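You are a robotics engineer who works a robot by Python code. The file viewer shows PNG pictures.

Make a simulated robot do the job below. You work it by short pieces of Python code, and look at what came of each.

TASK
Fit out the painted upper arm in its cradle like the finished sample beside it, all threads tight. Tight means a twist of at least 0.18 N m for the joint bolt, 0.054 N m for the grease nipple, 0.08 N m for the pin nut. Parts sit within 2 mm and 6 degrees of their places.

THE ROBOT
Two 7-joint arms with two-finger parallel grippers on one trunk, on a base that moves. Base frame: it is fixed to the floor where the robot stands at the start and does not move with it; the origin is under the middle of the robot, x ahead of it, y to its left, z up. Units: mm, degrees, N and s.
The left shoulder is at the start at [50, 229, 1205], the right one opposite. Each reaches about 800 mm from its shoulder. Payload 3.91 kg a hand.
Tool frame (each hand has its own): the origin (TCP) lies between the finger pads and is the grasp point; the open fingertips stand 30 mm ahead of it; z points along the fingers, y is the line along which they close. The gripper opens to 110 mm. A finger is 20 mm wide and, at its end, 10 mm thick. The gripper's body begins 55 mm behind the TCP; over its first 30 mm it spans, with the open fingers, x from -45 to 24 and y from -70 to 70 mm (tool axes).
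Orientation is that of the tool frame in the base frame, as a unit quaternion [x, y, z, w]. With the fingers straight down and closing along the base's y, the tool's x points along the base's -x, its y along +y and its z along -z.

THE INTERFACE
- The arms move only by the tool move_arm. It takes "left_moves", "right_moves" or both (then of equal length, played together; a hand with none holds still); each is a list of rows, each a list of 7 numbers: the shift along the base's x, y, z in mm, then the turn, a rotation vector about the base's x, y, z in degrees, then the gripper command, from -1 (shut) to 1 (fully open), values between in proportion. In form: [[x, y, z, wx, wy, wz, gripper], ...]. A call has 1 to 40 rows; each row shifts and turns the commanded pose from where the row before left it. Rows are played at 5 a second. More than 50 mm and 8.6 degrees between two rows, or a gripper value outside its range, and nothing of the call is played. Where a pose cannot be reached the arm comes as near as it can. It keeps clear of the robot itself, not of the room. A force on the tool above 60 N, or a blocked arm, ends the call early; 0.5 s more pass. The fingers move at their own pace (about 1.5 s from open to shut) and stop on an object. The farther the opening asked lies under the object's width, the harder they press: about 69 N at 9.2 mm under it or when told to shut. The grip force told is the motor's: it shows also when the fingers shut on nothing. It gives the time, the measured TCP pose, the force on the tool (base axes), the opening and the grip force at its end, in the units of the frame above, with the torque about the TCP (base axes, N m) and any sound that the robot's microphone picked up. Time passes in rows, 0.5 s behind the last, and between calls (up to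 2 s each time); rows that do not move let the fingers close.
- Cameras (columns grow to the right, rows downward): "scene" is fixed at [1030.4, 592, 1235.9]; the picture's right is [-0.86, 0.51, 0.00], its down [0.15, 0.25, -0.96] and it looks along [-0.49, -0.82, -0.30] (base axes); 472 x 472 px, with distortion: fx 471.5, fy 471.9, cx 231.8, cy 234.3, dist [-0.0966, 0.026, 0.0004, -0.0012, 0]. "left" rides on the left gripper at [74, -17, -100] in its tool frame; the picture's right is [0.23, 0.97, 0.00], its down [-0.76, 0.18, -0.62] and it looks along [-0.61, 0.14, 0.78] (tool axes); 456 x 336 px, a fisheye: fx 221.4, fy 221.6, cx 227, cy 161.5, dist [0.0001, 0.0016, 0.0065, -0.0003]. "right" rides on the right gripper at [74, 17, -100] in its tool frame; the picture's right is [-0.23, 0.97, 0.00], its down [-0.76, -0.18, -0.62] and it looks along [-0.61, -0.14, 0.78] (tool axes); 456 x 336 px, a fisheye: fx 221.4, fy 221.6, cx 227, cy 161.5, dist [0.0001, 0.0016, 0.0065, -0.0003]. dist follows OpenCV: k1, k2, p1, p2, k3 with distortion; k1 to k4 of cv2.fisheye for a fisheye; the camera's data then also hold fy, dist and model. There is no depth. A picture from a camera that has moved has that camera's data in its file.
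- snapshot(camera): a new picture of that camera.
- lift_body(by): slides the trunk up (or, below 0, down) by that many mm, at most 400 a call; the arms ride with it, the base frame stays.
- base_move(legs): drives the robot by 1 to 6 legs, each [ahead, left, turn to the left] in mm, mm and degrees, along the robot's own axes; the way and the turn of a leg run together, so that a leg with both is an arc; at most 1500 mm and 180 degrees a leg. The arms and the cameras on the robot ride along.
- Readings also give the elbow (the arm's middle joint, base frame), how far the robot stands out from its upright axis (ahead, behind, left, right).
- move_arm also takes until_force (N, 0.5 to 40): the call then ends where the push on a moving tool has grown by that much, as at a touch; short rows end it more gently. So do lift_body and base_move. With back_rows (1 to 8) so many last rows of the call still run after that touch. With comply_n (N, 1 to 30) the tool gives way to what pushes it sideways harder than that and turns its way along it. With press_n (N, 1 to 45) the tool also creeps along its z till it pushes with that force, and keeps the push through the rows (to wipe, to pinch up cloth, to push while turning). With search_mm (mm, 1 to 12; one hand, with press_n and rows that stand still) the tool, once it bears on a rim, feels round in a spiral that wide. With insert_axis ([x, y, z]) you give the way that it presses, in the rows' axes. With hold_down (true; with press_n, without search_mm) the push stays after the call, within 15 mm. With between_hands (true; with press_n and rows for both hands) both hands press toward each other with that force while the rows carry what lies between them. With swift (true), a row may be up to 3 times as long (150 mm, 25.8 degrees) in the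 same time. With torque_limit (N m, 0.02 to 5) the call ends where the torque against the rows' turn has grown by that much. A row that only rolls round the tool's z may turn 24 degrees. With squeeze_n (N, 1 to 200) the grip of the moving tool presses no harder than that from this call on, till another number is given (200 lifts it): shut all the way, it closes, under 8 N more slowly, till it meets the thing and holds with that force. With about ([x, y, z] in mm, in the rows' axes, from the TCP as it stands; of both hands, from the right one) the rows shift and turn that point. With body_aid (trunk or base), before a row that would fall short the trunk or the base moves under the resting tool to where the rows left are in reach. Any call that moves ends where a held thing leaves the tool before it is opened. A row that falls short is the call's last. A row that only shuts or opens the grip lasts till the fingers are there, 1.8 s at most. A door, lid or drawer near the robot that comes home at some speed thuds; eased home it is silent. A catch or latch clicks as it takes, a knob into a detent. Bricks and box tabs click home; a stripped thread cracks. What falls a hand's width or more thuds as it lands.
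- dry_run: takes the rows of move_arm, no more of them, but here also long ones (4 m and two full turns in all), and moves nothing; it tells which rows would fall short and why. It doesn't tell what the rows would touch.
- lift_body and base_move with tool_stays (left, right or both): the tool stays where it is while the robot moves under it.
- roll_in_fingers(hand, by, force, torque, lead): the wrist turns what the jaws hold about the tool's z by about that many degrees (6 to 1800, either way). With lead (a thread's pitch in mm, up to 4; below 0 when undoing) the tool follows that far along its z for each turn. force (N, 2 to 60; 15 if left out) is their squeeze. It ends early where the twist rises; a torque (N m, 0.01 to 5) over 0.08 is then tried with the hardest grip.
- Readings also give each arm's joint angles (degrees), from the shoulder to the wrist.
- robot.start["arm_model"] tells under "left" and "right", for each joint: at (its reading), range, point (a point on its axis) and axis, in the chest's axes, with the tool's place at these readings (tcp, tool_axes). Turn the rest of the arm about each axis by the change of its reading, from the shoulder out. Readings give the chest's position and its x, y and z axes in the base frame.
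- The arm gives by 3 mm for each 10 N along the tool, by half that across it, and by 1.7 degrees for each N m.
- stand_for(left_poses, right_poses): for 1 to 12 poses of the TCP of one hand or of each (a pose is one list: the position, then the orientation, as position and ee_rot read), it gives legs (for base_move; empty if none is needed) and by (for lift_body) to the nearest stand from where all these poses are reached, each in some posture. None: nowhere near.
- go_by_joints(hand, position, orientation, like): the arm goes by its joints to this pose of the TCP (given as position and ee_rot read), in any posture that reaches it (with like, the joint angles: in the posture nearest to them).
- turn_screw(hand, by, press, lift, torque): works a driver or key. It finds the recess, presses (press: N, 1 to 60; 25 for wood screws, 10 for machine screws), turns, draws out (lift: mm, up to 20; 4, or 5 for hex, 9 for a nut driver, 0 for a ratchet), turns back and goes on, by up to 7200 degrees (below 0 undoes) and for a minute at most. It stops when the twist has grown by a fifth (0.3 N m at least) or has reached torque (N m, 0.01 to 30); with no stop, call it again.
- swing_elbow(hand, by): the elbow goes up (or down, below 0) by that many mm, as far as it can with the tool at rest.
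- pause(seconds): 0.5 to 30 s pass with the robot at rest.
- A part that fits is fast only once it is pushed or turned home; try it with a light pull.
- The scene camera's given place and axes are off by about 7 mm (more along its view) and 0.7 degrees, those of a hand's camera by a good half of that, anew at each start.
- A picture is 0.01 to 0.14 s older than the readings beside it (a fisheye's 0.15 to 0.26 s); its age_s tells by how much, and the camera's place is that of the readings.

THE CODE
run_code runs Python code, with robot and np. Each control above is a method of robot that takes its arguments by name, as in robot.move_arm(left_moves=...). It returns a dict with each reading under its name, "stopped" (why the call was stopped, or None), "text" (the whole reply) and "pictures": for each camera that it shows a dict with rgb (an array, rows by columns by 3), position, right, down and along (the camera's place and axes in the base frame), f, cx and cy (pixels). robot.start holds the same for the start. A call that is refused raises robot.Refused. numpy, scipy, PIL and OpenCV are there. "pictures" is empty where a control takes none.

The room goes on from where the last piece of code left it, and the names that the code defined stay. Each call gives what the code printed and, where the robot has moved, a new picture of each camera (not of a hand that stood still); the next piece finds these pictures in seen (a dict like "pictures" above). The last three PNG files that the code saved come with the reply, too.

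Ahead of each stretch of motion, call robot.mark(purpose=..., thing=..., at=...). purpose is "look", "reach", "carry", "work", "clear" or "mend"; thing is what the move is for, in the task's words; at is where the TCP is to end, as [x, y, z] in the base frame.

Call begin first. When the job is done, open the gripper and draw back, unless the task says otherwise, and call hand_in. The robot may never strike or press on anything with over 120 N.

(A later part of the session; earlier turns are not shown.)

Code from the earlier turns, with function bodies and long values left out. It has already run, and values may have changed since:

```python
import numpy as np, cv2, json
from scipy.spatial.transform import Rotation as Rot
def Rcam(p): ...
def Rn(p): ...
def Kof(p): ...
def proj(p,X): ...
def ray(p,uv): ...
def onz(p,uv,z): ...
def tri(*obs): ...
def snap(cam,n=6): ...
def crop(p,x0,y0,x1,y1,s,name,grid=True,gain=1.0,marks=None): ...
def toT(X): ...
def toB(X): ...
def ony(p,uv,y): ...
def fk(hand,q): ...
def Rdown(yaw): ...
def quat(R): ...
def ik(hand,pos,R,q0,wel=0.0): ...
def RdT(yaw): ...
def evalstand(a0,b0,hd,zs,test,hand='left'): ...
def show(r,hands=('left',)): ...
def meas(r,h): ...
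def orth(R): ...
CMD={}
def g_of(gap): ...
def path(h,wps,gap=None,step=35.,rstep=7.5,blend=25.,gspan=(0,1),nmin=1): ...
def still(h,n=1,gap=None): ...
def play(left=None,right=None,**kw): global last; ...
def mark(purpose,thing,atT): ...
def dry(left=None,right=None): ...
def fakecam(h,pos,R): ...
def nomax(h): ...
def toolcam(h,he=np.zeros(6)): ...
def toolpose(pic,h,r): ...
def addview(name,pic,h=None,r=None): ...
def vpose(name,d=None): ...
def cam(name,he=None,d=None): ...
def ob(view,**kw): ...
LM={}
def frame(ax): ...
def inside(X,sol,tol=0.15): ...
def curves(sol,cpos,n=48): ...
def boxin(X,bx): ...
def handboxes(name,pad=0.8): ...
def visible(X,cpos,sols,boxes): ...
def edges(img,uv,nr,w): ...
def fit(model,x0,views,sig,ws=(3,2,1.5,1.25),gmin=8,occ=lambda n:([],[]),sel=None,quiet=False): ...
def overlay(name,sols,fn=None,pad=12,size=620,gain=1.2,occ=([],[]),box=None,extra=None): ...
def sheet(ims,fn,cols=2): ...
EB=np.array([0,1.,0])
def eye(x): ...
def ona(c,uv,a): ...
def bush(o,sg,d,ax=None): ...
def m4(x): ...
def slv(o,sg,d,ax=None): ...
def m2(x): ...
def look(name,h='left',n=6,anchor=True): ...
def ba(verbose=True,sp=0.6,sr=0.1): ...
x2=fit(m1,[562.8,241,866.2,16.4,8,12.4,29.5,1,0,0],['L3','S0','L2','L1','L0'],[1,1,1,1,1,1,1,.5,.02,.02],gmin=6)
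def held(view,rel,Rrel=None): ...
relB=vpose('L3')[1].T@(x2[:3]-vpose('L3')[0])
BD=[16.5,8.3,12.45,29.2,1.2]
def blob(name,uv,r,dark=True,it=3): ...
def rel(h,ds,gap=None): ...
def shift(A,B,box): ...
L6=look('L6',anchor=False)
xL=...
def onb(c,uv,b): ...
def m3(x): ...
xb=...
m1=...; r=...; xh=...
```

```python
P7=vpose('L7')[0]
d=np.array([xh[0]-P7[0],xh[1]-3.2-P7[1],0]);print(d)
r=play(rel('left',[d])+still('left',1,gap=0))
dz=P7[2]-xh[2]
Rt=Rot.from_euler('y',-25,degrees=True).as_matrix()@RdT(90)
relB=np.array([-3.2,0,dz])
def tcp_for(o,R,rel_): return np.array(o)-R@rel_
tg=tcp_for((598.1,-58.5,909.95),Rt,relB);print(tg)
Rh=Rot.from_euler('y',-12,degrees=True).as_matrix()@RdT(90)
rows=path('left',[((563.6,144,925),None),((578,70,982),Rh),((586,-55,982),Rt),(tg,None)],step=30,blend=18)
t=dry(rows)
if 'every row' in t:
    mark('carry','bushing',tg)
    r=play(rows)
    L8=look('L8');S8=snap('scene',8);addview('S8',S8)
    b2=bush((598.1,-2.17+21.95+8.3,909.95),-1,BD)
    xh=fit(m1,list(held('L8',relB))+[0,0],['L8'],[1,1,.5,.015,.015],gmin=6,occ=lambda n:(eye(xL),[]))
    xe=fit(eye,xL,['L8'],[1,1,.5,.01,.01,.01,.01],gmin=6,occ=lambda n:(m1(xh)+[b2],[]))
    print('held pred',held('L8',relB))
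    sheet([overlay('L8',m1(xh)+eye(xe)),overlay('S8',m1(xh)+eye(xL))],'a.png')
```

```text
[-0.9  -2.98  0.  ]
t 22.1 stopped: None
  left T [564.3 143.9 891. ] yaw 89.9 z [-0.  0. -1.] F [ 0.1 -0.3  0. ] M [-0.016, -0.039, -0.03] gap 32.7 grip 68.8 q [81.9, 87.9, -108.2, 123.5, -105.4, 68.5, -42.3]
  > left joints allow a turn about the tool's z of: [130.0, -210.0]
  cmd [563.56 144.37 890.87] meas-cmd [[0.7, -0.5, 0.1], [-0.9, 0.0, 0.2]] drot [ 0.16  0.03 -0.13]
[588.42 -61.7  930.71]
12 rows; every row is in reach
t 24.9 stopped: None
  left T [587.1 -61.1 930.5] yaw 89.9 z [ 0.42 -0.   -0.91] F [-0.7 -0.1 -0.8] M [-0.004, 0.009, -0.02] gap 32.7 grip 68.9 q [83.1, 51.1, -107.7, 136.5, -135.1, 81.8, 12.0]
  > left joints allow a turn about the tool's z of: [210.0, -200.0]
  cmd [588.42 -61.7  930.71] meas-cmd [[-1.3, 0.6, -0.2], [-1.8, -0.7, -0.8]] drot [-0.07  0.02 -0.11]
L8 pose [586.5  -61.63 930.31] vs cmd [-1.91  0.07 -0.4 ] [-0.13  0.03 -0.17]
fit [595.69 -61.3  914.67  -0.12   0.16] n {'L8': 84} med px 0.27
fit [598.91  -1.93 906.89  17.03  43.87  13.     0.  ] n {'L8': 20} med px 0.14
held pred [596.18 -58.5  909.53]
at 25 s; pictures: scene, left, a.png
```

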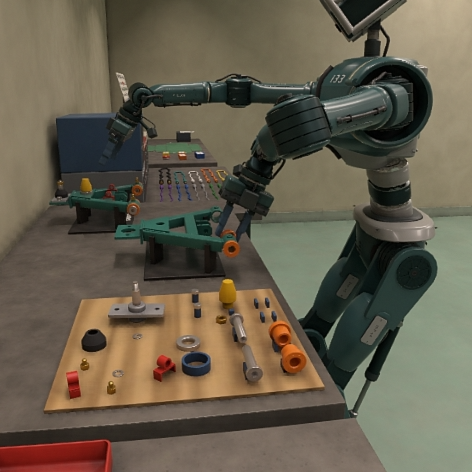

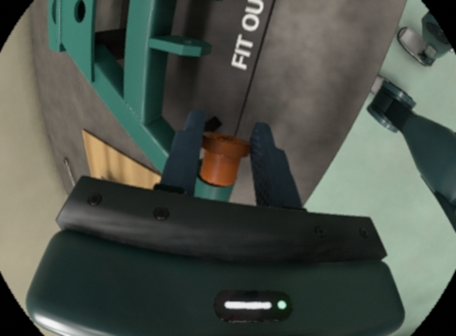

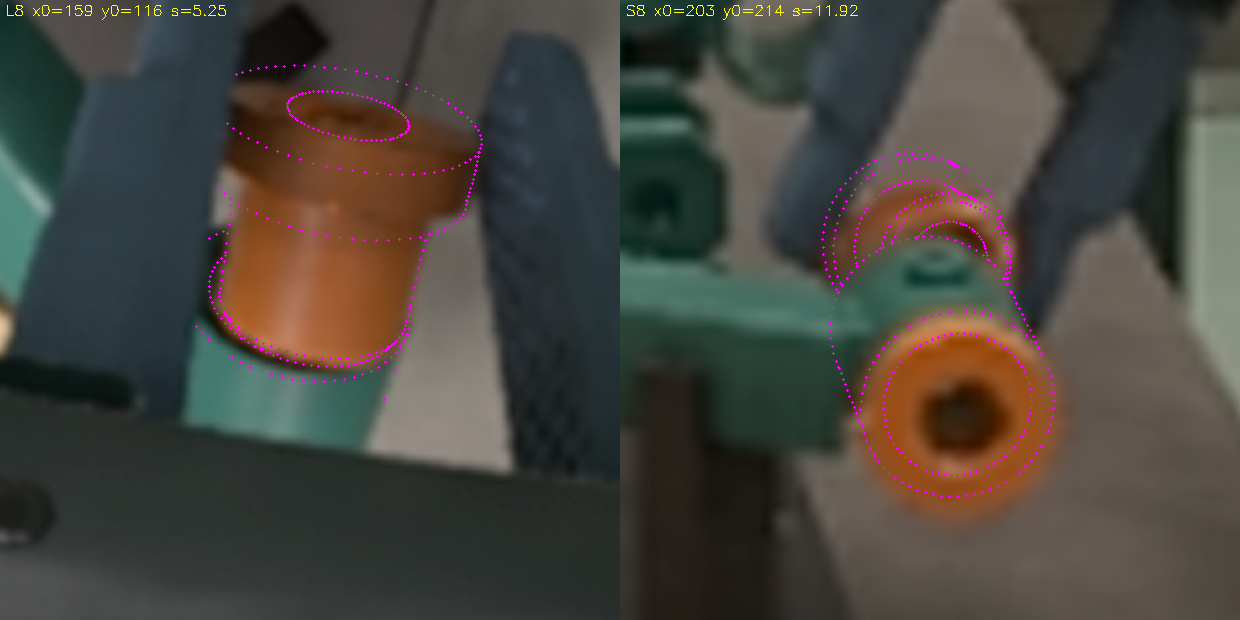

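```python
def mh(view):
    P_,R=vpose(view)
    def m(x):
        ax=R@np.array([-np.cos(np.radians(x[3])),np.sin(np.radians(x[4])),-np.sin(np.radians(x[3]))]);ax/=np.linalg.norm(ax)
        return [bush(P_+R@x[:3]-ax*4.15,1,BD,ax=ax)]
    return m
res=[]
for a0 in (15,22,28):
    res.append(fit(mh('L8'),[-7.3,0,23,a0,0],['L8'],[1.5,.5,1.5,8,1],gmin=6,ws=(4,3,2,1.5,1.25)))
xh=res[1]
xh2=fit(mh('L8'),xh,['L8','S8'],[1.5,.5,1.5,8,1],gmin=6,occ=lambda n:(eye(xL)+[b2],[]) if n!='S8' else (eye(xL)+[b2],handboxes('L8')))
sheet([overlay('L8',mh('L8')(xh2)+eye(xL)),overlay('S8',mh('L8')(xh2)+eye(xL)+[b2])],'a.png')
crop(L8,160,95,290,210,8,'b.png',gain=1.4)
```

```text
fit [-6.64 -0.64 20.31 23.95 -0.9 ] n {'L8': 134} med px 0.23
fit [-6.64 -0.64 20.31 23.95 -0.9 ] n {'L8': 134} med px 0.21
fit [-3.13 -1.18 17.42 31.   -0.44] n {'L8': 139} med px 0.23
fit [-6.99 -0.59 20.72 24.11 -0.86] n {'L8': 131, 'S8': 106} med px 0.28
at 25 s; pictures: a.png, b.png
```

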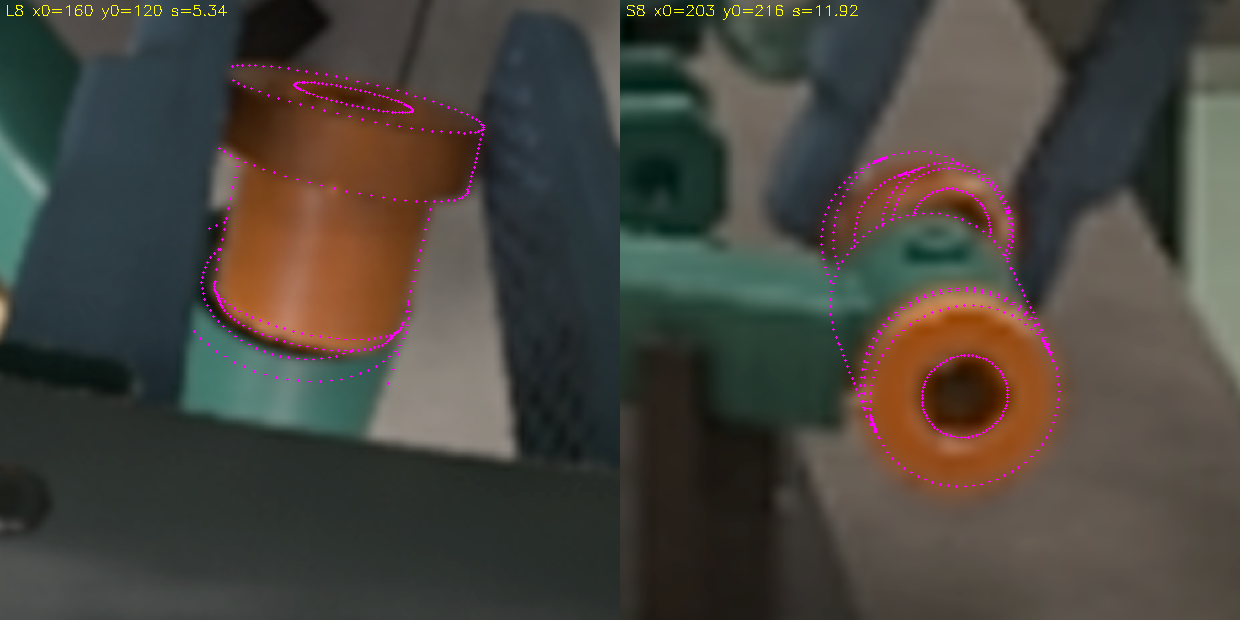

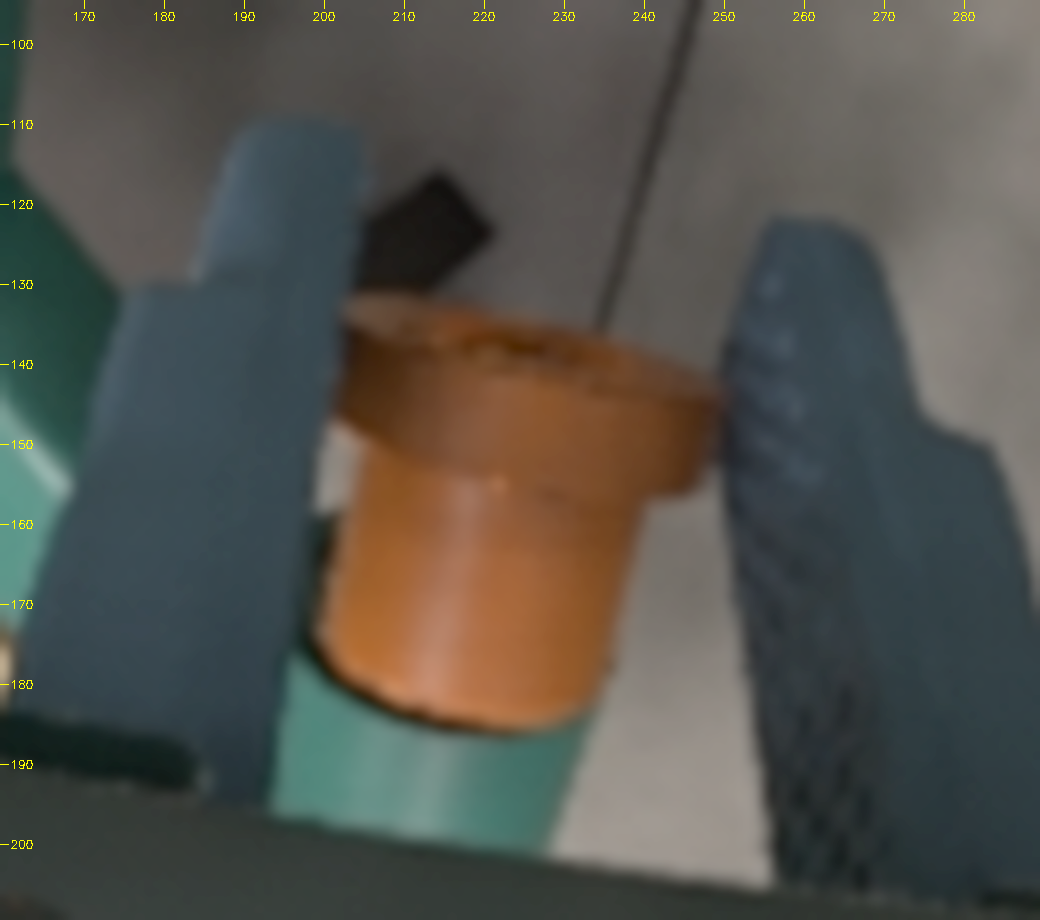

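```python
relF=np.array([-6.8,-0.4,20.5]);ang=24.0
P8,R8=vpose('L8');print('flange now',P8+R8@relF)
wps=[];c0=P8+R8@relF;c1=np.array([598.1,-55.0,909.95])
for f in (.25,.5,.75,1):
    Rf=Rt@Rot.from_euler('y',ang*f,degrees=True).as_matrix();wps.append((c0+(c1-c0)*f-Rf@relF,Rf))
Rlean=wps[-1][1];print(Rlean@np.array([-np.cos(np.radians(ang)),0,-np.sin(np.radians(ang))]),wps[-1][0])
rows=path('left',wps,blend=0.01,rstep=6)
t=dry(rows)
if 'every row' in t and abs((Rlean@np.array([-np.cos(np.radians(ang)),0,-np.sin(np.radians(ang))]))[1]-1)<.01:
    mark('mend','bushing',wps[-1][0])
    r=play(rows)
    L9=look('L9');S9=snap('scene',8);addview('S9',S9)
    xh=fit(mh('L9'),list(relF)+[24,0],['L9','S9'],[1,.5,1,3,.5],gmin=6,occ=lambda n:(eye(xL)+[b2],[]) if n!='S9' else (eye(xL)+[b2],handboxes('L9')))
    hb=mh('L9')(xh)[0];print(hb[0],hb[1])
    xe=fit(eye,xL,['L9'],[1,1,.5,.01,.01,.01,.01],gmin=6,occ=lambda n:([hb,b2],[]))
    sheet([overlay('L9',[hb]+eye(xL)),overlay('S9',[hb]+eye(xL)+[b2])],'a.png')
```

```text
flange now [595.54 -54.9  911.88]
[0. 1. 0.] [588.65 -52.87 929.26]
6 rows; every row is in reach
t 26.4 stopped: None
  left T [590.1 -52.1 929.9] yaw 79.4 z [ 0.38 -0.41 -0.83] F [ 1.2 -0.7 -0.5] M [0.004, -0.009, 0.01] gap 32.7 grip 69.7 q [79.1, 71.7, -107.7, 137.0, -137.6, 46.5, -4.3]
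  > left joints allow a turn about the tool's z of: [190.0, -180.0]
  cmd [588.65 -52.87 929.26] meas-cmd [[1.5, 0.8, 0.6], [1.5, 1.5, -0.5]] drot [-0.26  0.18  0.02]
L9 pose [590.07 -51.23 929.32] vs cmd [1.41 1.65 0.06] [-0.22  0.15  0.02]
fit [-7.   -0.78 20.42 24.22  0.04] n {'L9': 143, 'S9': 46} med px 0.28
[599.82 -57.36 910.15] [-0.  1. -0.]
fit [598.79  -2.92 909.9   17.03  43.87  13.     0.01] n {'L9': 22} med px 0.10
at 26 s; pictures: scene, left, a.png
```

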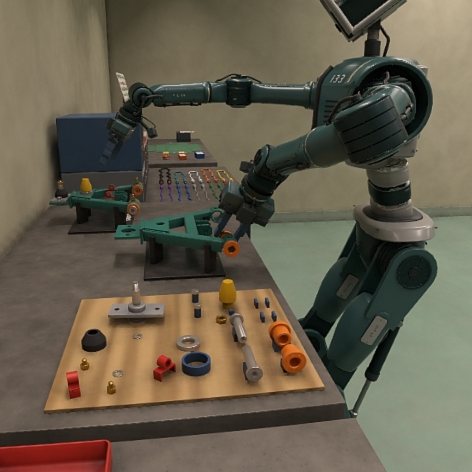

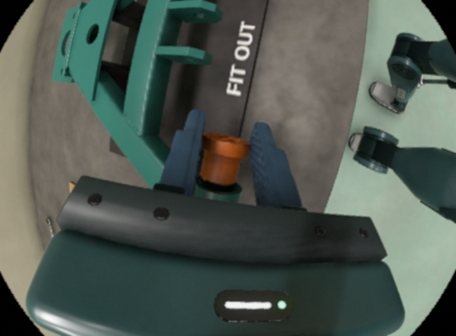

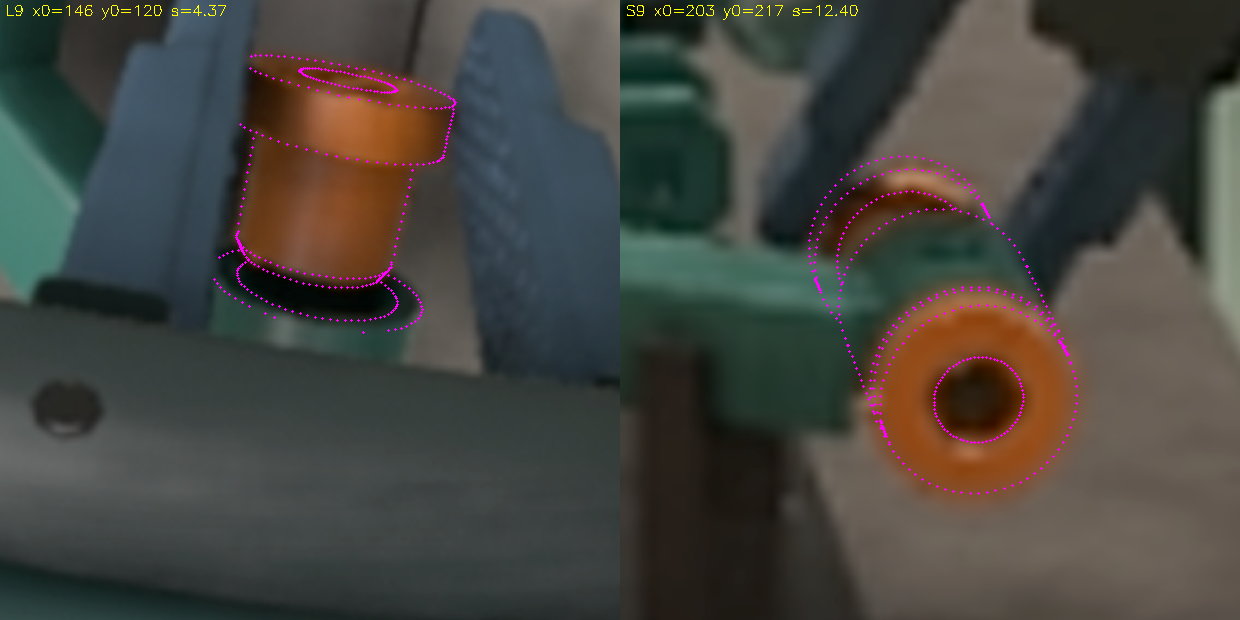

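```python
mark('work','bushing',(589.2,-27,929.2))
r=play(rel('left',[(-.9,1.5,-.2),(0,2,0)]+[(0,3,0)]*7+[(0,2,0)]),until_force=12)
L10=look('L10',anchor=False)
crop(L10,160,95,290,210,7,'b.png',gain=1.4)
```

```text
t 28.3 stopped: stopped in row 7 (left hand): the force on the tool changed by as much as was asked; the commanded pose now lies on the row's line, as far along as the tool got
  left T [588.2 -42.5 932.8] yaw 79.0 z [ 0.39 -0.42 -0.82] F [-0.5  0.8  1.6] M [0.069, -0.037, 0.04] gap 32.7 grip 69.3 q [79.0, 73.8, -107.5, 137.4, -136.7, 45.3, -6.6]
  > left joints allow a turn about the tool's z of: [180.0, -190.0]
  > stopped in row 7 (left hand): the force on the tool changed by as much as was asked; the commanded pose now lies on the row's line, as far along as the tool got
  cmd [589.17 -24.73 929.12] meas-cmd [[-1.0, -17.8, 3.7], [-0.3, -19.5, 1.8]] drot [-0.52 -0.11 -0.27]
  re-anchored [588.53 -43.36 931.84]
L10 pose [588.99 -42.8  931.74] vs cmd [ 0.46  0.56 -0.1 ] [-0.47 -0.17 -0.3 ]
at 28 s; pictures: scene, left, b.png
```

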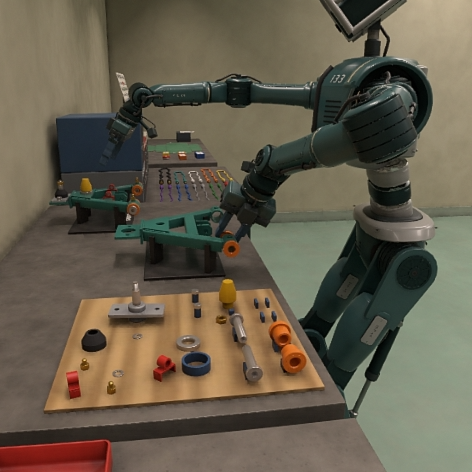

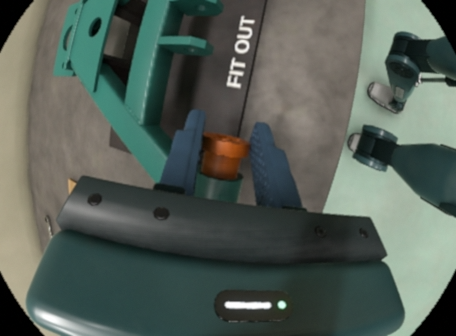

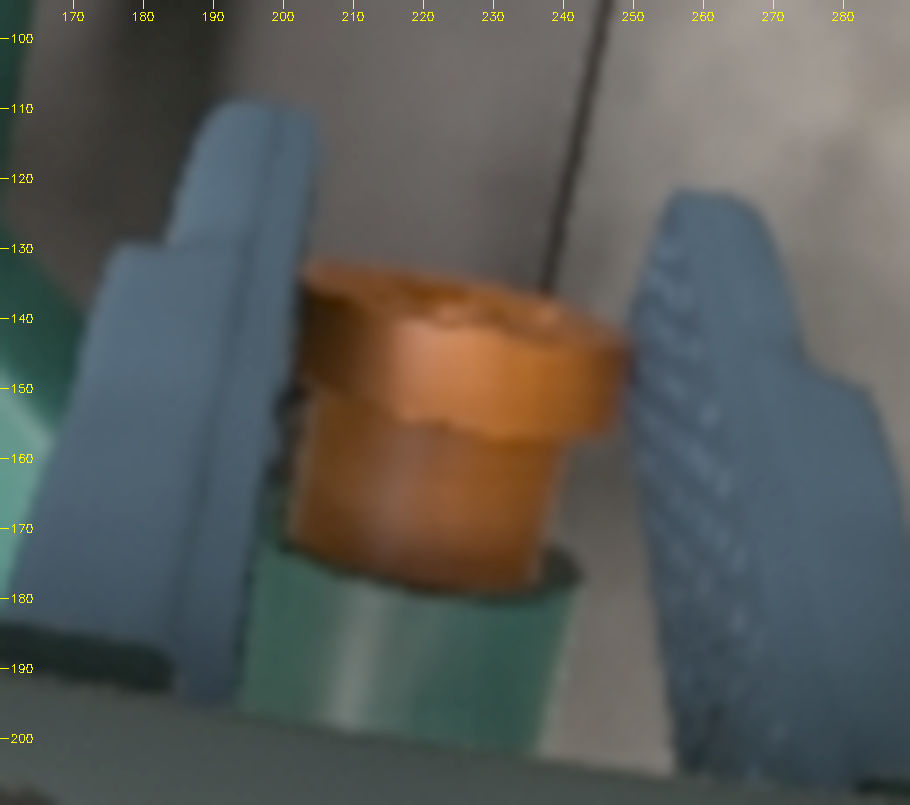

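```python
S10=snap('scene',8);addview('S10',S10)
for v in ('L8','L9','L10'):
    p=proj(cam(v),LM['bumphole'])[0];print(v,p,blob(v,p,7), proj(cam(v),LM['jointhole'])[0],proj(cam(v),LM['cradle fl'])[0])
xh=fit(mh('L10'),list(relF)+[24,0],['L10'],[1,.5,1,3,.5],gmin=6,occ=lambda n:(eye(xL)+[b2],[]))
hb=mh('L10')(xh)[0];print(hb[0],hb[1],hb[0]+hb[1]*25)
xe=fit(eye,xL,['L10'],[1,1,.5,.01,.01,.01,.01],gmin=6,occ=lambda n:([hb,b2],[]))
sheet([overlay('L10',[hb]+eye(xL)),overlay('S10',[hb]+eye(xL)+[b2])],'a.png')
crop(L10,30,0,280,200,5,'b.png',gain=1.4,marks=proj(cam('L10'),[LM[k] for k in('bumphole','jointhole','boltL','boltR','cradle fl')]))
```

```text
L8 [74.6  11.69] (array([89.72, 12.99]), np.float64(-7.92), 0.07) [53.65 11.37] [115.58 107.69]
L9 [90.3  33.52] (array([93.22, 34.21]), np.float64(6.04), 0.29) [65.64 42.79] [107.9  152.12]
L10 [94.25 27.15] (array([94.45, 26.64]), np.float64(6.42), 0.14) [69.08 37.9 ] [109.82 146.81]
fit [-6.91 -0.76 20.49 24.16 -0.31] n {'L10': 94} med px 0.19
[598.78 -49.18 912.6 ] [ 0.01  1.   -0.  ] [599.01 -24.18 912.52]
fit [599.78  -2.6  909.88  17.03  43.87  13.     0.01] n {'L10': 37} med px 0.15
at 28 s; pictures: a.png, b.png
```

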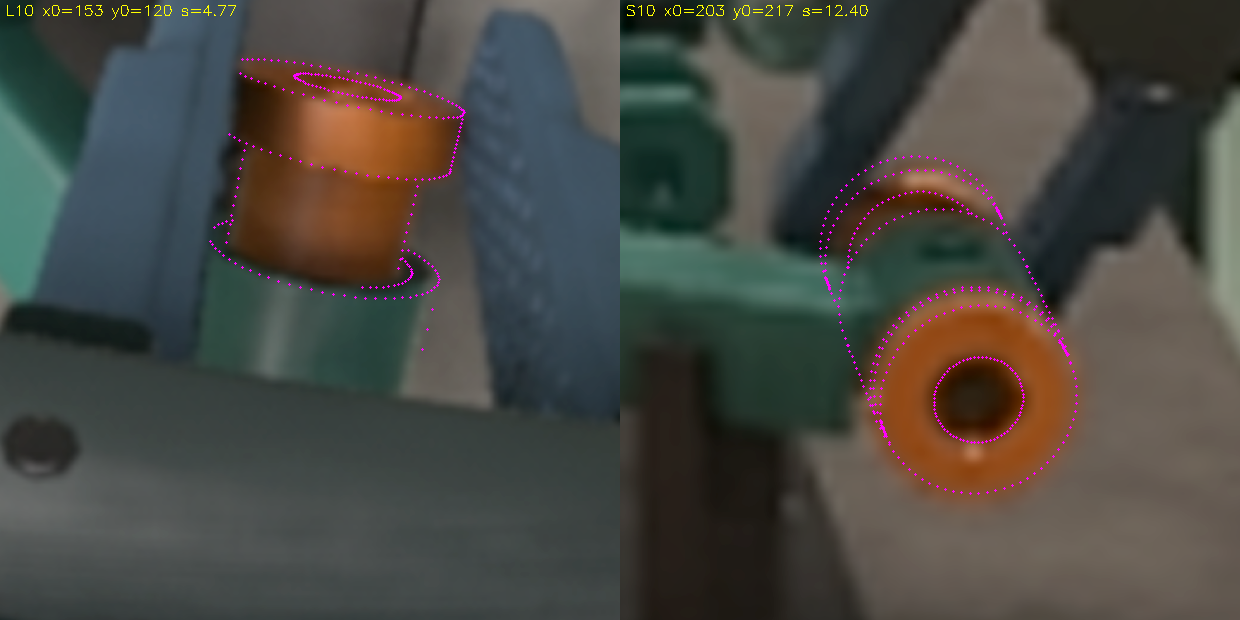

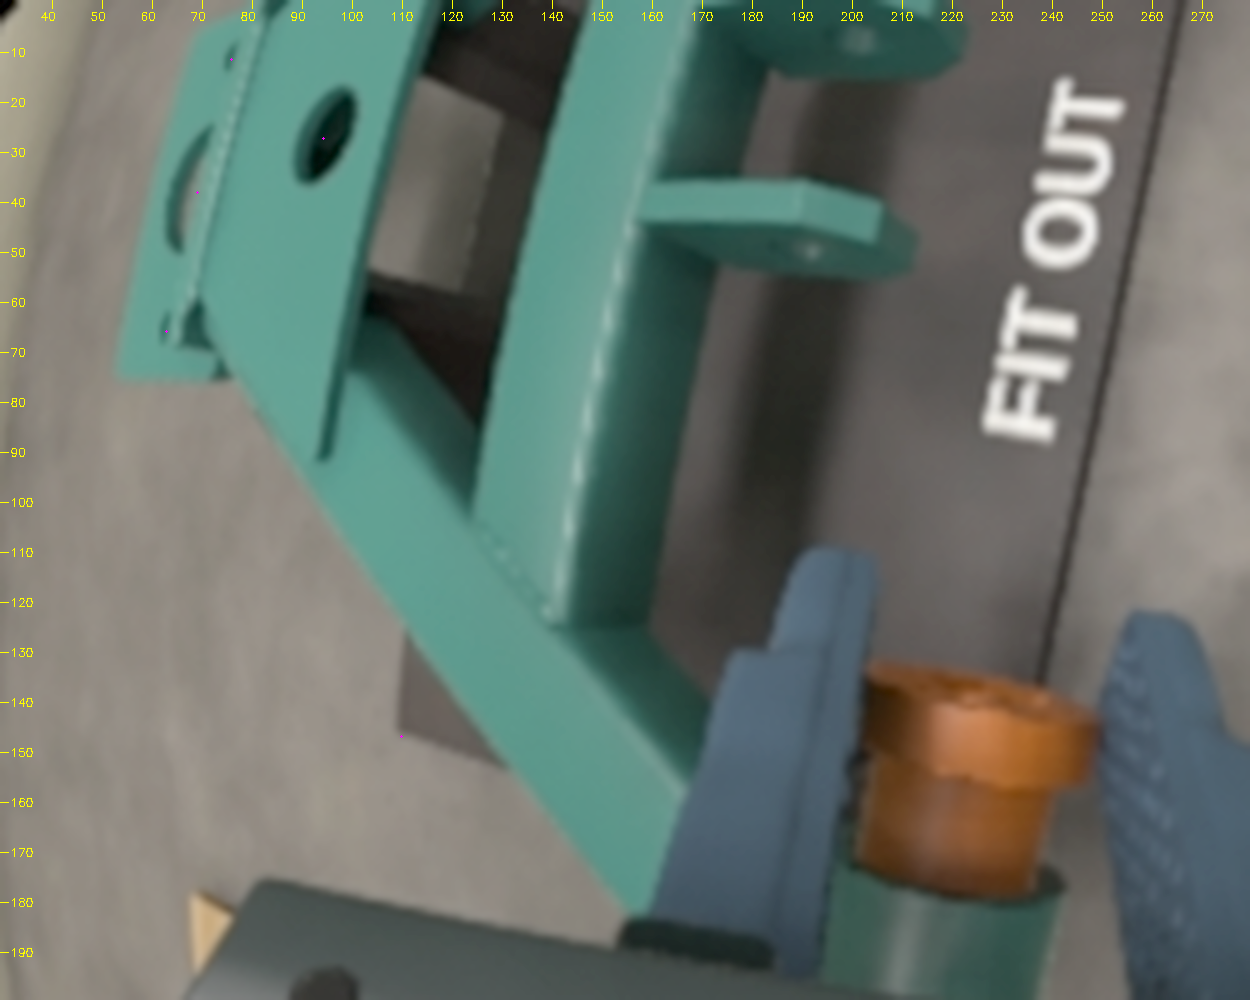

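```python
mark('work','bushing',(589,-26,931.7))
r=play(rel('left',[(0,2.5,0)]*7+[(0,1.5,0)]*6),until_force=22)
L11=look('L11',anchor=False)
crop(L11,160,95,290,210,7,'b.png',gain=1.4)
```

```text
t 31.1 stopped: None
  left T [588.7 -27.1 932. ] yaw 78.6 z [ 0.39 -0.43 -0.81] F [  1.9 -20.    1.4] M [-0.39, -0.051, 0.06] gap 32.7 grip 68.7 q [78.8, 78.6, -107.8, 137.2, -133.9, 41.3, -12.1]
  > left joints allow a turn about the tool's z of: [170.0, -190.0]
  > heard: snap
  cmd [588.53 -16.86 931.84] meas-cmd [[0.1, -10.2, 0.2], [0.0, -11.2, -0.4]] drot [-1.47 -0.29 -0.47]
L11 pose [588.69 -27.05 931.95] vs cmd [  0.16 -10.2    0.11] [-1.49 -0.21 -0.59]
at 31 s; pictures: scene, left, b.png
```

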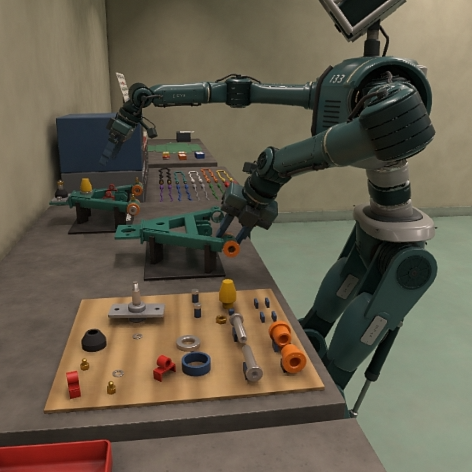

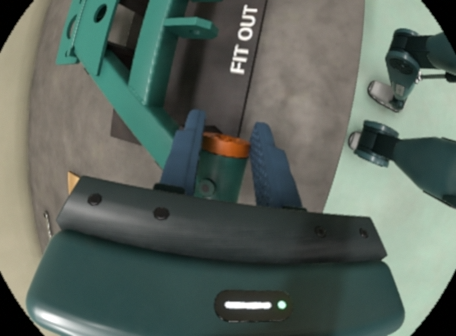

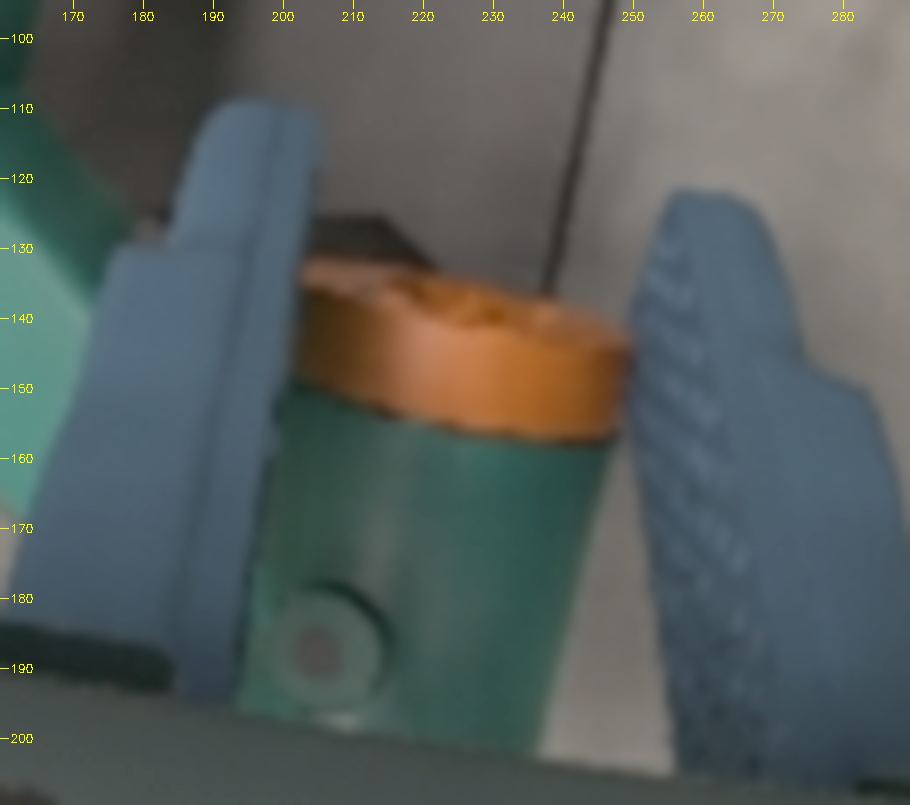

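```python
mark('work','bushing',(588.6,-29,932))
r=play(rel('left',[(0,-4,0),(0,-4,0),(0,-3,0),(0,-2.5,0)]))
def slv(o,sg,d,ax=None):
    Rf,tf,Rb,L=d[:4]
    return (np.array(o,float),sg*EB if ax is None else ax,[(0,Rf),(tf,Rf),(tf,Rb),(L,Rb)],[(0,4.2)])
def m2(x): return [slv((x[0],x[2+i],x[1]),s,x[4:8]) for i,s in enumerate((1,-1))]
xs=fit(m2,[623.3,867.5,250,409,11.5,4,6.8,64.6],['S0','L3','L1'],[2,1,3,3,.5,.5,.3,1],gmin=6,ws=(2.5,1.5,1.25,1.0))
SL=m2(xs)
sheet([overlay('S0',SL),overlay('L3',SL[:1]),overlay('L1',SL),overlay('L0',SL)],'a.png')
```

```text
t 32.1 stopped: None
  left T [588.7 -27.6 932.1] yaw 79.3 z [ 0.39 -0.41 -0.82] F [-2.7  5.8  8.1] M [-0.04, -0.06, -0.02] gap 32.7 grip 69.5 q [78.7, 77.1, -107.2, 137.3, -134.7, 43.9, -10.3]
  > left joints allow a turn about the tool's z of: [180.0, -190.0]
  cmd [588.53 -30.36 931.84] meas-cmd [[0.1, 2.7, 0.3], [0.7, 2.7, 0.6]] drot [-0.4  -0.19  0.04]
fit [623.12 865.07 252.13 407.2   11.3   -0.1    5.78  62.59] n {'S0': 319, 'L3': 123, 'L1': 238} med px 0.22
at 32 s; pictures: scene, right, a.png
```

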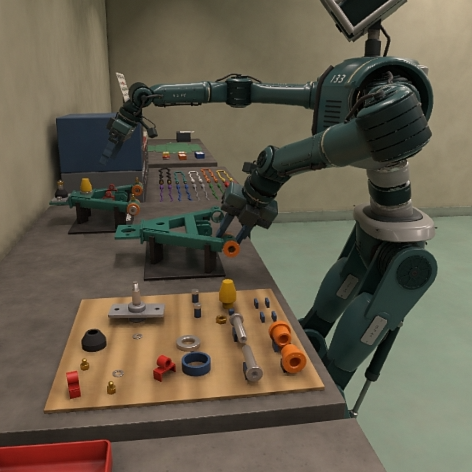

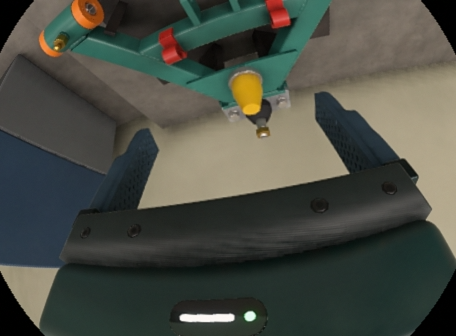

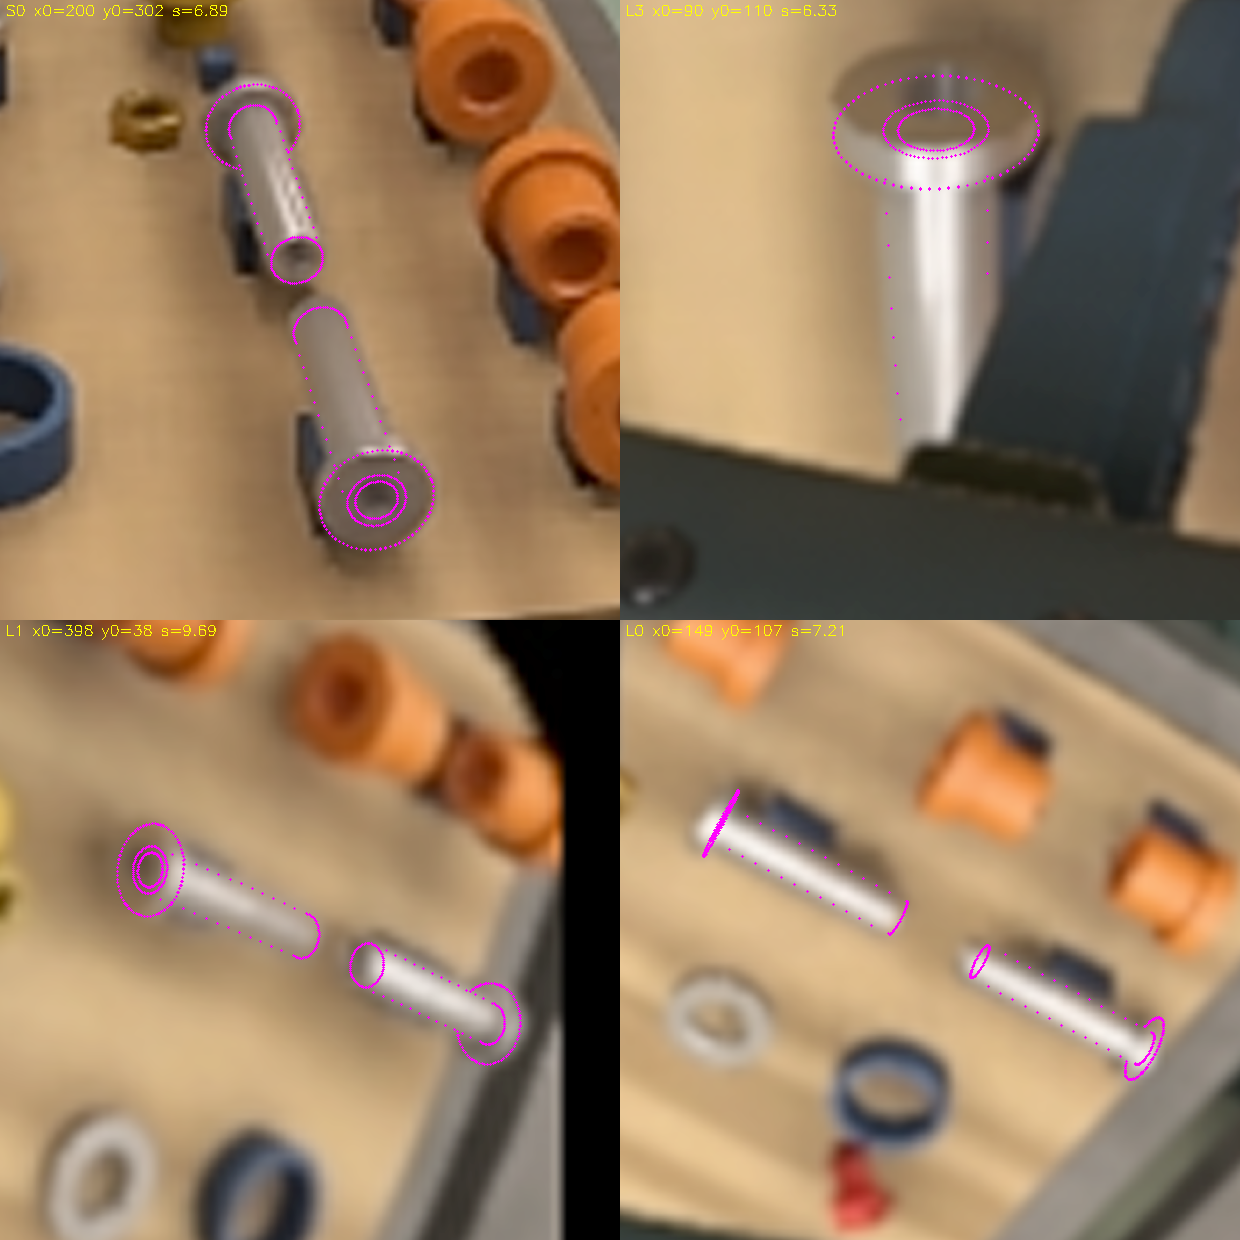

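```python
xs=fit(m2,[623.3,866,248.5,410,11.4,4,6.5,64.6],['S0','L3','L1'],[2,1,2,2,.1,.02,.1,.3],gmin=6,ws=(2,1.5,1.25,1.0))
print(onz(cam('L3'),(139.8,124.0),xs[1]),onz(cam('S0'),(242.8,338.3),xs[1]),onz(cam('S0'),(254.2,373),xs[1]))
mark('clear','bushing',(578,-42,975))
r=play(still('left',1,gap=42))
tg=(xs[0],xs[3]+6.3,xs[1]+25);print(tg)
R90=RdT(90)
p0=CMD['left'][0]
rows=path('left',[(p0+[-6,-6,14],None),(p0+[-12,0,52],Rt),((600,200,985),R90),((tg[0],tg[1],945),None),(tg,None)],gap=37,gspan=(.3,.6),blend=14)
t=dry(rows)
if 'every row' in t:
    mark('reach','sleeve',tg)
    r=play(rows)
    L12=look('L12')
    SD=list(xs[4:8])
    def ms(x): return [slv(x[:3],-1,x[5:9],ax=np.array([x[3],-1,x[4]]))]
    xh=fit(ms,[xs[0],xs[3],xs[1],0,0]+SD,['L12','S0'],[1,2,.7,.01,.01,.2,.3,.2,1.5],gmin=6)
    sheet([overlay('L12',ms(xh)),overlay('S0',ms(xh))],'a.png')
```

```text
fit [623.01 864.64 247.69 405.99  11.28   4.01   5.54  67.07] n {'S0': 298, 'L3': 98, 'L1': 238} med px 0.19
[623.   247.62 864.64] [622.23 311.16 864.64] [622.47 404.02 864.64]
t 33.5 stopped: None
  left T [588.6 -27.7 932.1] yaw 79.2 z [ 0.39 -0.41 -0.82] F [ 1.  -0.1  0.5] M [-0.032, -0.002, -0.01] gap 42.7 grip 0.0 q [78.6, 77.4, -107.1, 137.5, -134.7, 43.9, -10.4]
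  > left joints allow a turn about the tool's z of: [170.0, -190.0]
  cmd [588.53 -30.36 931.84] meas-cmd [[0.1, 2.7, 0.3], [0.4, 3.8, 0.0]] drot [-0.28 -0.24  0.01]
(np.float64(623.0050240612383), np.float64(412.29416461538096), np.float64(889.6401743693277))
20 rows; every row is in reach
t 37.9 stopped: None
  left T [620.8 410.  886.9] yaw 89.9 z [-0. -0. -1.] F [-0.4  0.2 -0.2] M [-0.005, -0.013, 0.01] gap 37.4 grip 0.1 q [78.8, 89.7, -103.9, 71.4, -81.5, 66.3, -100.8]
  > left joints allow a turn about the tool's z of: [70.0, -270.0]
  cmd [623.01 412.29 889.64] meas-cmd [[-2.2, -2.3, -2.7], [-1.2, -2.5, -2.4]] drot [-0.03  0.16 -0.13]
L12 pose [621.55 410.38 886.95] vs cmd [-1.45 -1.91 -2.69] [-0.05  0.05 -0.1 ]
fit [623.72 406.78 864.81  -0.01   0.    11.34   4.26   6.6   65.96] n {'L12': 120, 'S0': 138} med px 0.21
at 38 s; pictures: scene, left, a.png
```

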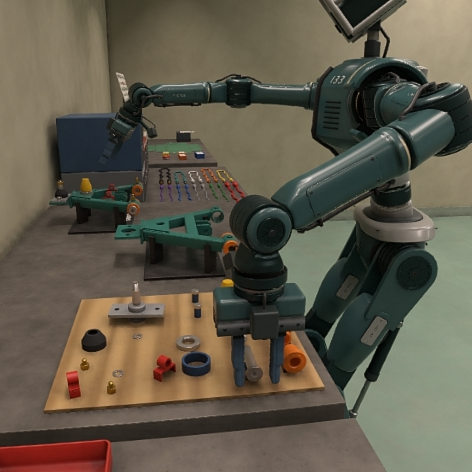

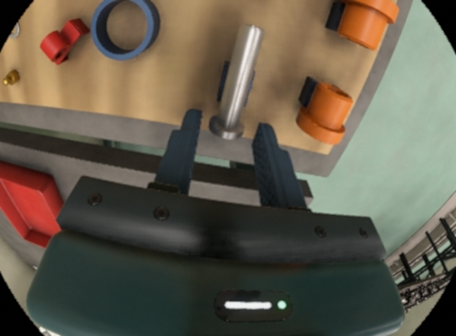

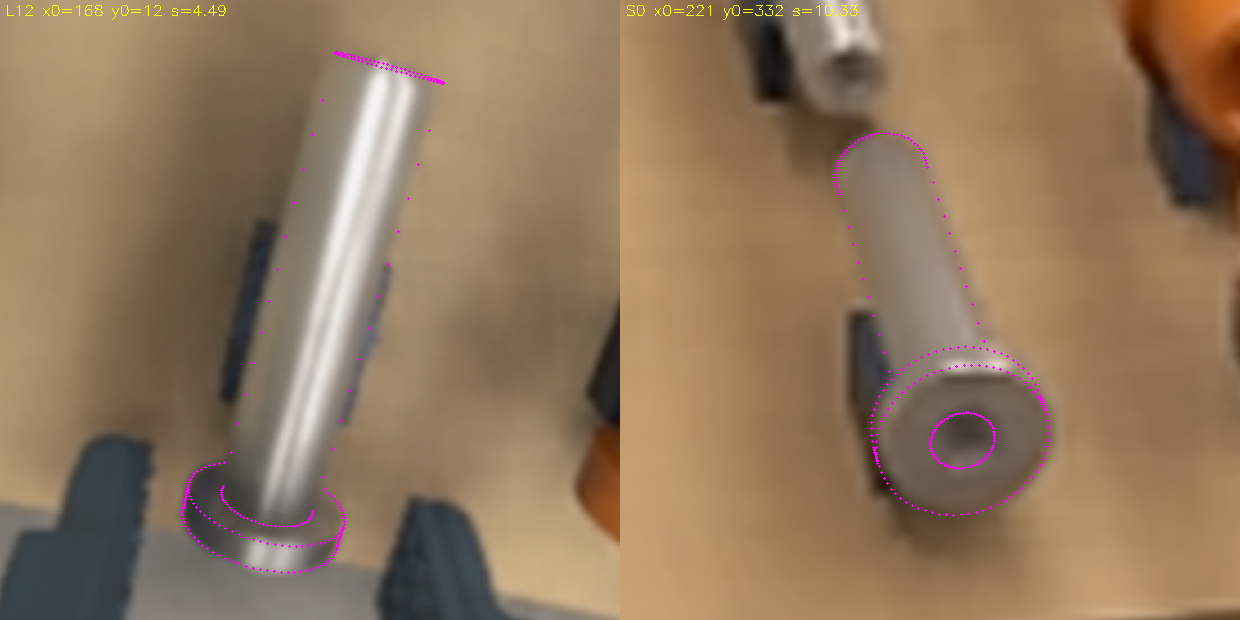

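```python
S12=snap('scene',8);addview('S12',S12)
def mb(x): return [bush((x[0],x[1],x[2]),-1,BD),bush((x[0],x[1]-91.85,x[2]),1,BD)]
fit(mb,[563.6,390.7,867.8],['L12'],[2,2,.01],gmin=6);
fit(mb,[563.6,390.7,867.8],['L12','S0'],[2,2,2],gmin=6);
fit(mb,[563.6,390.7,867.8],['L12','L3'],[2,2,2],gmin=6);
print('washer2',proj(cam('L12'),LM['washer2']),'board nl',proj(cam('L12'),LM['board nl']))
P_,R=vpose('L12')
tips=[P_+R@[x,s*(37.4/2+1.3+t),30] for x in(10,-10) for s in(1,-1) for t in (0,9)]
sheet([overlay('S12',ms(xh),pad=14,extra=tips),overlay('L12',mb([563.6,390.7,867.8]),box=(260,0,190),extra=[LM['board nl']])],'a.png')
```

```text
fit [564.47 390.74 867.8 ] n {'L12': 348} med px 0.35
fit [563.89 390.95 867.34] n {'L12': 348, 'S0': 402} med px 0.28
fit [563.43 391.13 866.41] n {'L12': 355, 'L3': 23} med px 0.29
washer2 [[13.33 26.76]] board nl [[328.29 154.81]]
at 38 s; pictures: a.png
```

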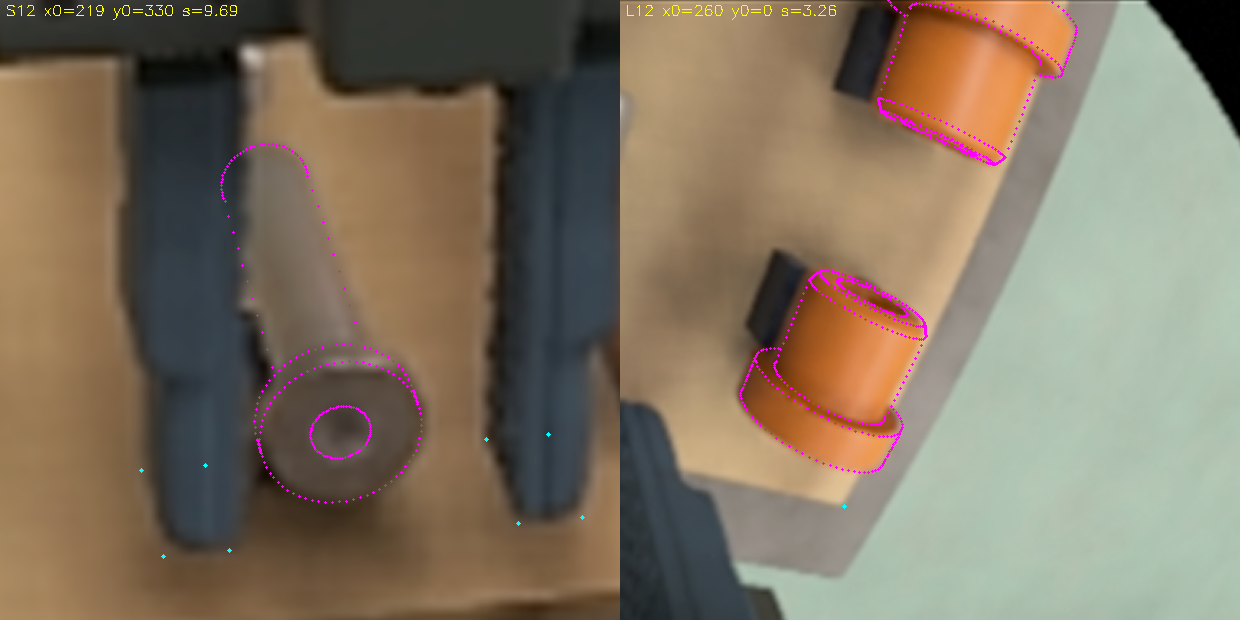

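```python
r=play(rel('left',[(2.3,2.5,0)])+still('left',1,gap=0))
L13=look('L13',anchor=True)
SD=[11.4,4.2,6.6,65.5]
def ms(x): return [slv(x[:3],-1,SD,ax=np.array([x[3],-1,x[4]]))]
xh=fit(ms,[623.7,406.8,864.8,0,0],['L13'],[1,1.5,.4,.01,.01],gmin=6)
relS=vpose('L13')[1].T@(xh[:3]-vpose('L13')[0]);print(relS)
overlay('L13',ms(xh),'a.png',size=700)
```

```text
t 38.8 stopped: None
  left T [624.7 413.1 887.5] yaw 89.9 z [ 0.  0. -1.] F [-0.7  0.8 -0.4] M [0.048, -0.013, 0.01] gap 21.3 grip 69.0 q [78.8, 89.1, -103.9, 70.2, -81.2, 66.5, -101.4]
  > left joints allow a turn about the tool's z of: [70.0, -270.0]
  cmd [623.85 412.88 886.95] meas-cmd [[0.9, 0.2, 0.6], [0.4, -0.6, 0.5]] drot [ 0.   -0.   -0.13]
L13 pose [624.51 413.45 886.96] vs cmd [0.66 0.57 0.01] [ 0.01  0.03 -0.08]
fit [624.63 406.53 866.83  -0.02  -0.  ] n {'L13': 102} med px 0.26
[ 6.92 -0.14 20.13]
at 39 s; pictures: scene, left, a.png
```

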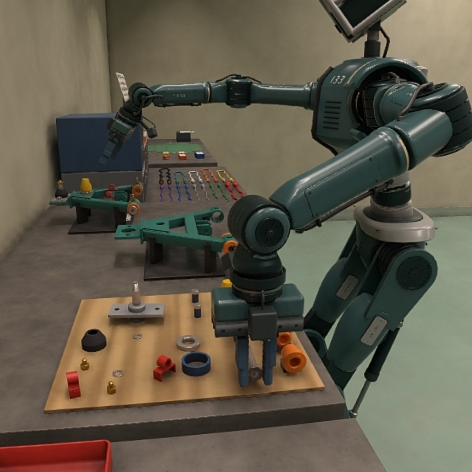

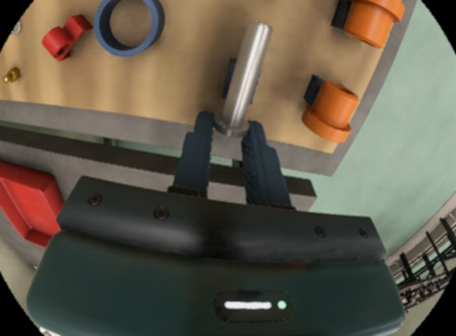

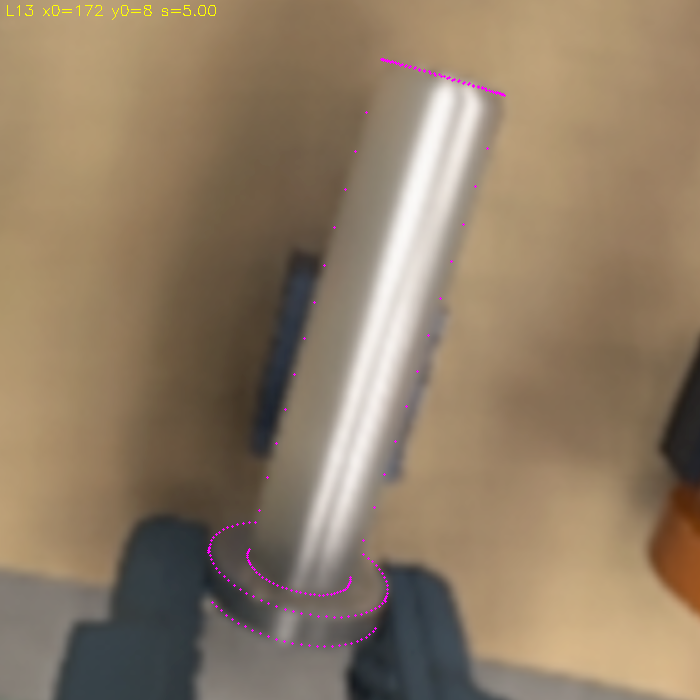

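```python
tg=(598.6,108.5,932.1)
mark('carry','sleeve',tg)
r=play(path('left',[((624.3,413.4,945),None),((600,165,955),None),((598.6,122,934),None),(tg,None)],step=30,blend=15))
L14=look('L14');S14=snap('scene',8);addview('S14',S14)
b1=bush((598.1,-2.17-21.95-8.3,909.95),1,BD)
relS=np.array([6.7,0,22.0])
xh=fit(ms,list(held('L14',relS))+[0,0],['L14','S14'],[1,1,.7,.02,.02],gmin=6,occ=lambda n:([],handboxes('L14') if n=='S14' else []))
print('pred',held('L14',relS),'nose',xh[:3]+np.array([xh[3],-1,xh[4]])*65.5)
def mbb(x): return [bush(x[:3],-1,BD)]
xe=fit(mbb,b2[0],['L14'],[1,1,.3],gmin=6,occ=lambda n:(eye(xL),[]))
sheet([overlay('L14',ms(xh)+mbb(xe),box=(170,0,150)),overlay('S14',ms(xh)+[b2]+eye(xL))],'a.png')
```

```text
t 42.0 stopped: None
  left T [600.2 107.  931.5] yaw 89.9 z [ 0.  0. -1.] F [ 0.  -0.6 -0.9] M [0.037, 0.015, -0.04] gap 21.3 grip 68.9 q [81.4, 80.3, -97.4, 121.3, -99.7, 77.3, -38.6]
  > left joints allow a turn about the tool's z of: [130.0, -210.0]
  cmd [598.6 108.5 932.1] meas-cmd [[1.6, -1.5, -0.6], [1.5, -0.6, 0.2]] drot [ 0.   -0.   -0.13]
L14 pose [600.55 108.07 932.04] vs cmd [ 1.95 -0.43 -0.06] [-0.    0.01 -0.1 ]
fit [600.36 101.23 911.38  -0.01  -0.01] n {'L14': 96, 'S14': 64} med px 0.34
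pred [600.54 101.37 910.04] nose [599.42  35.73 910.81]
fit [599.31  26.31 909.93] n {'L14': 54} med px 0.37
at 42 s; pictures: scene, left, a.png
```

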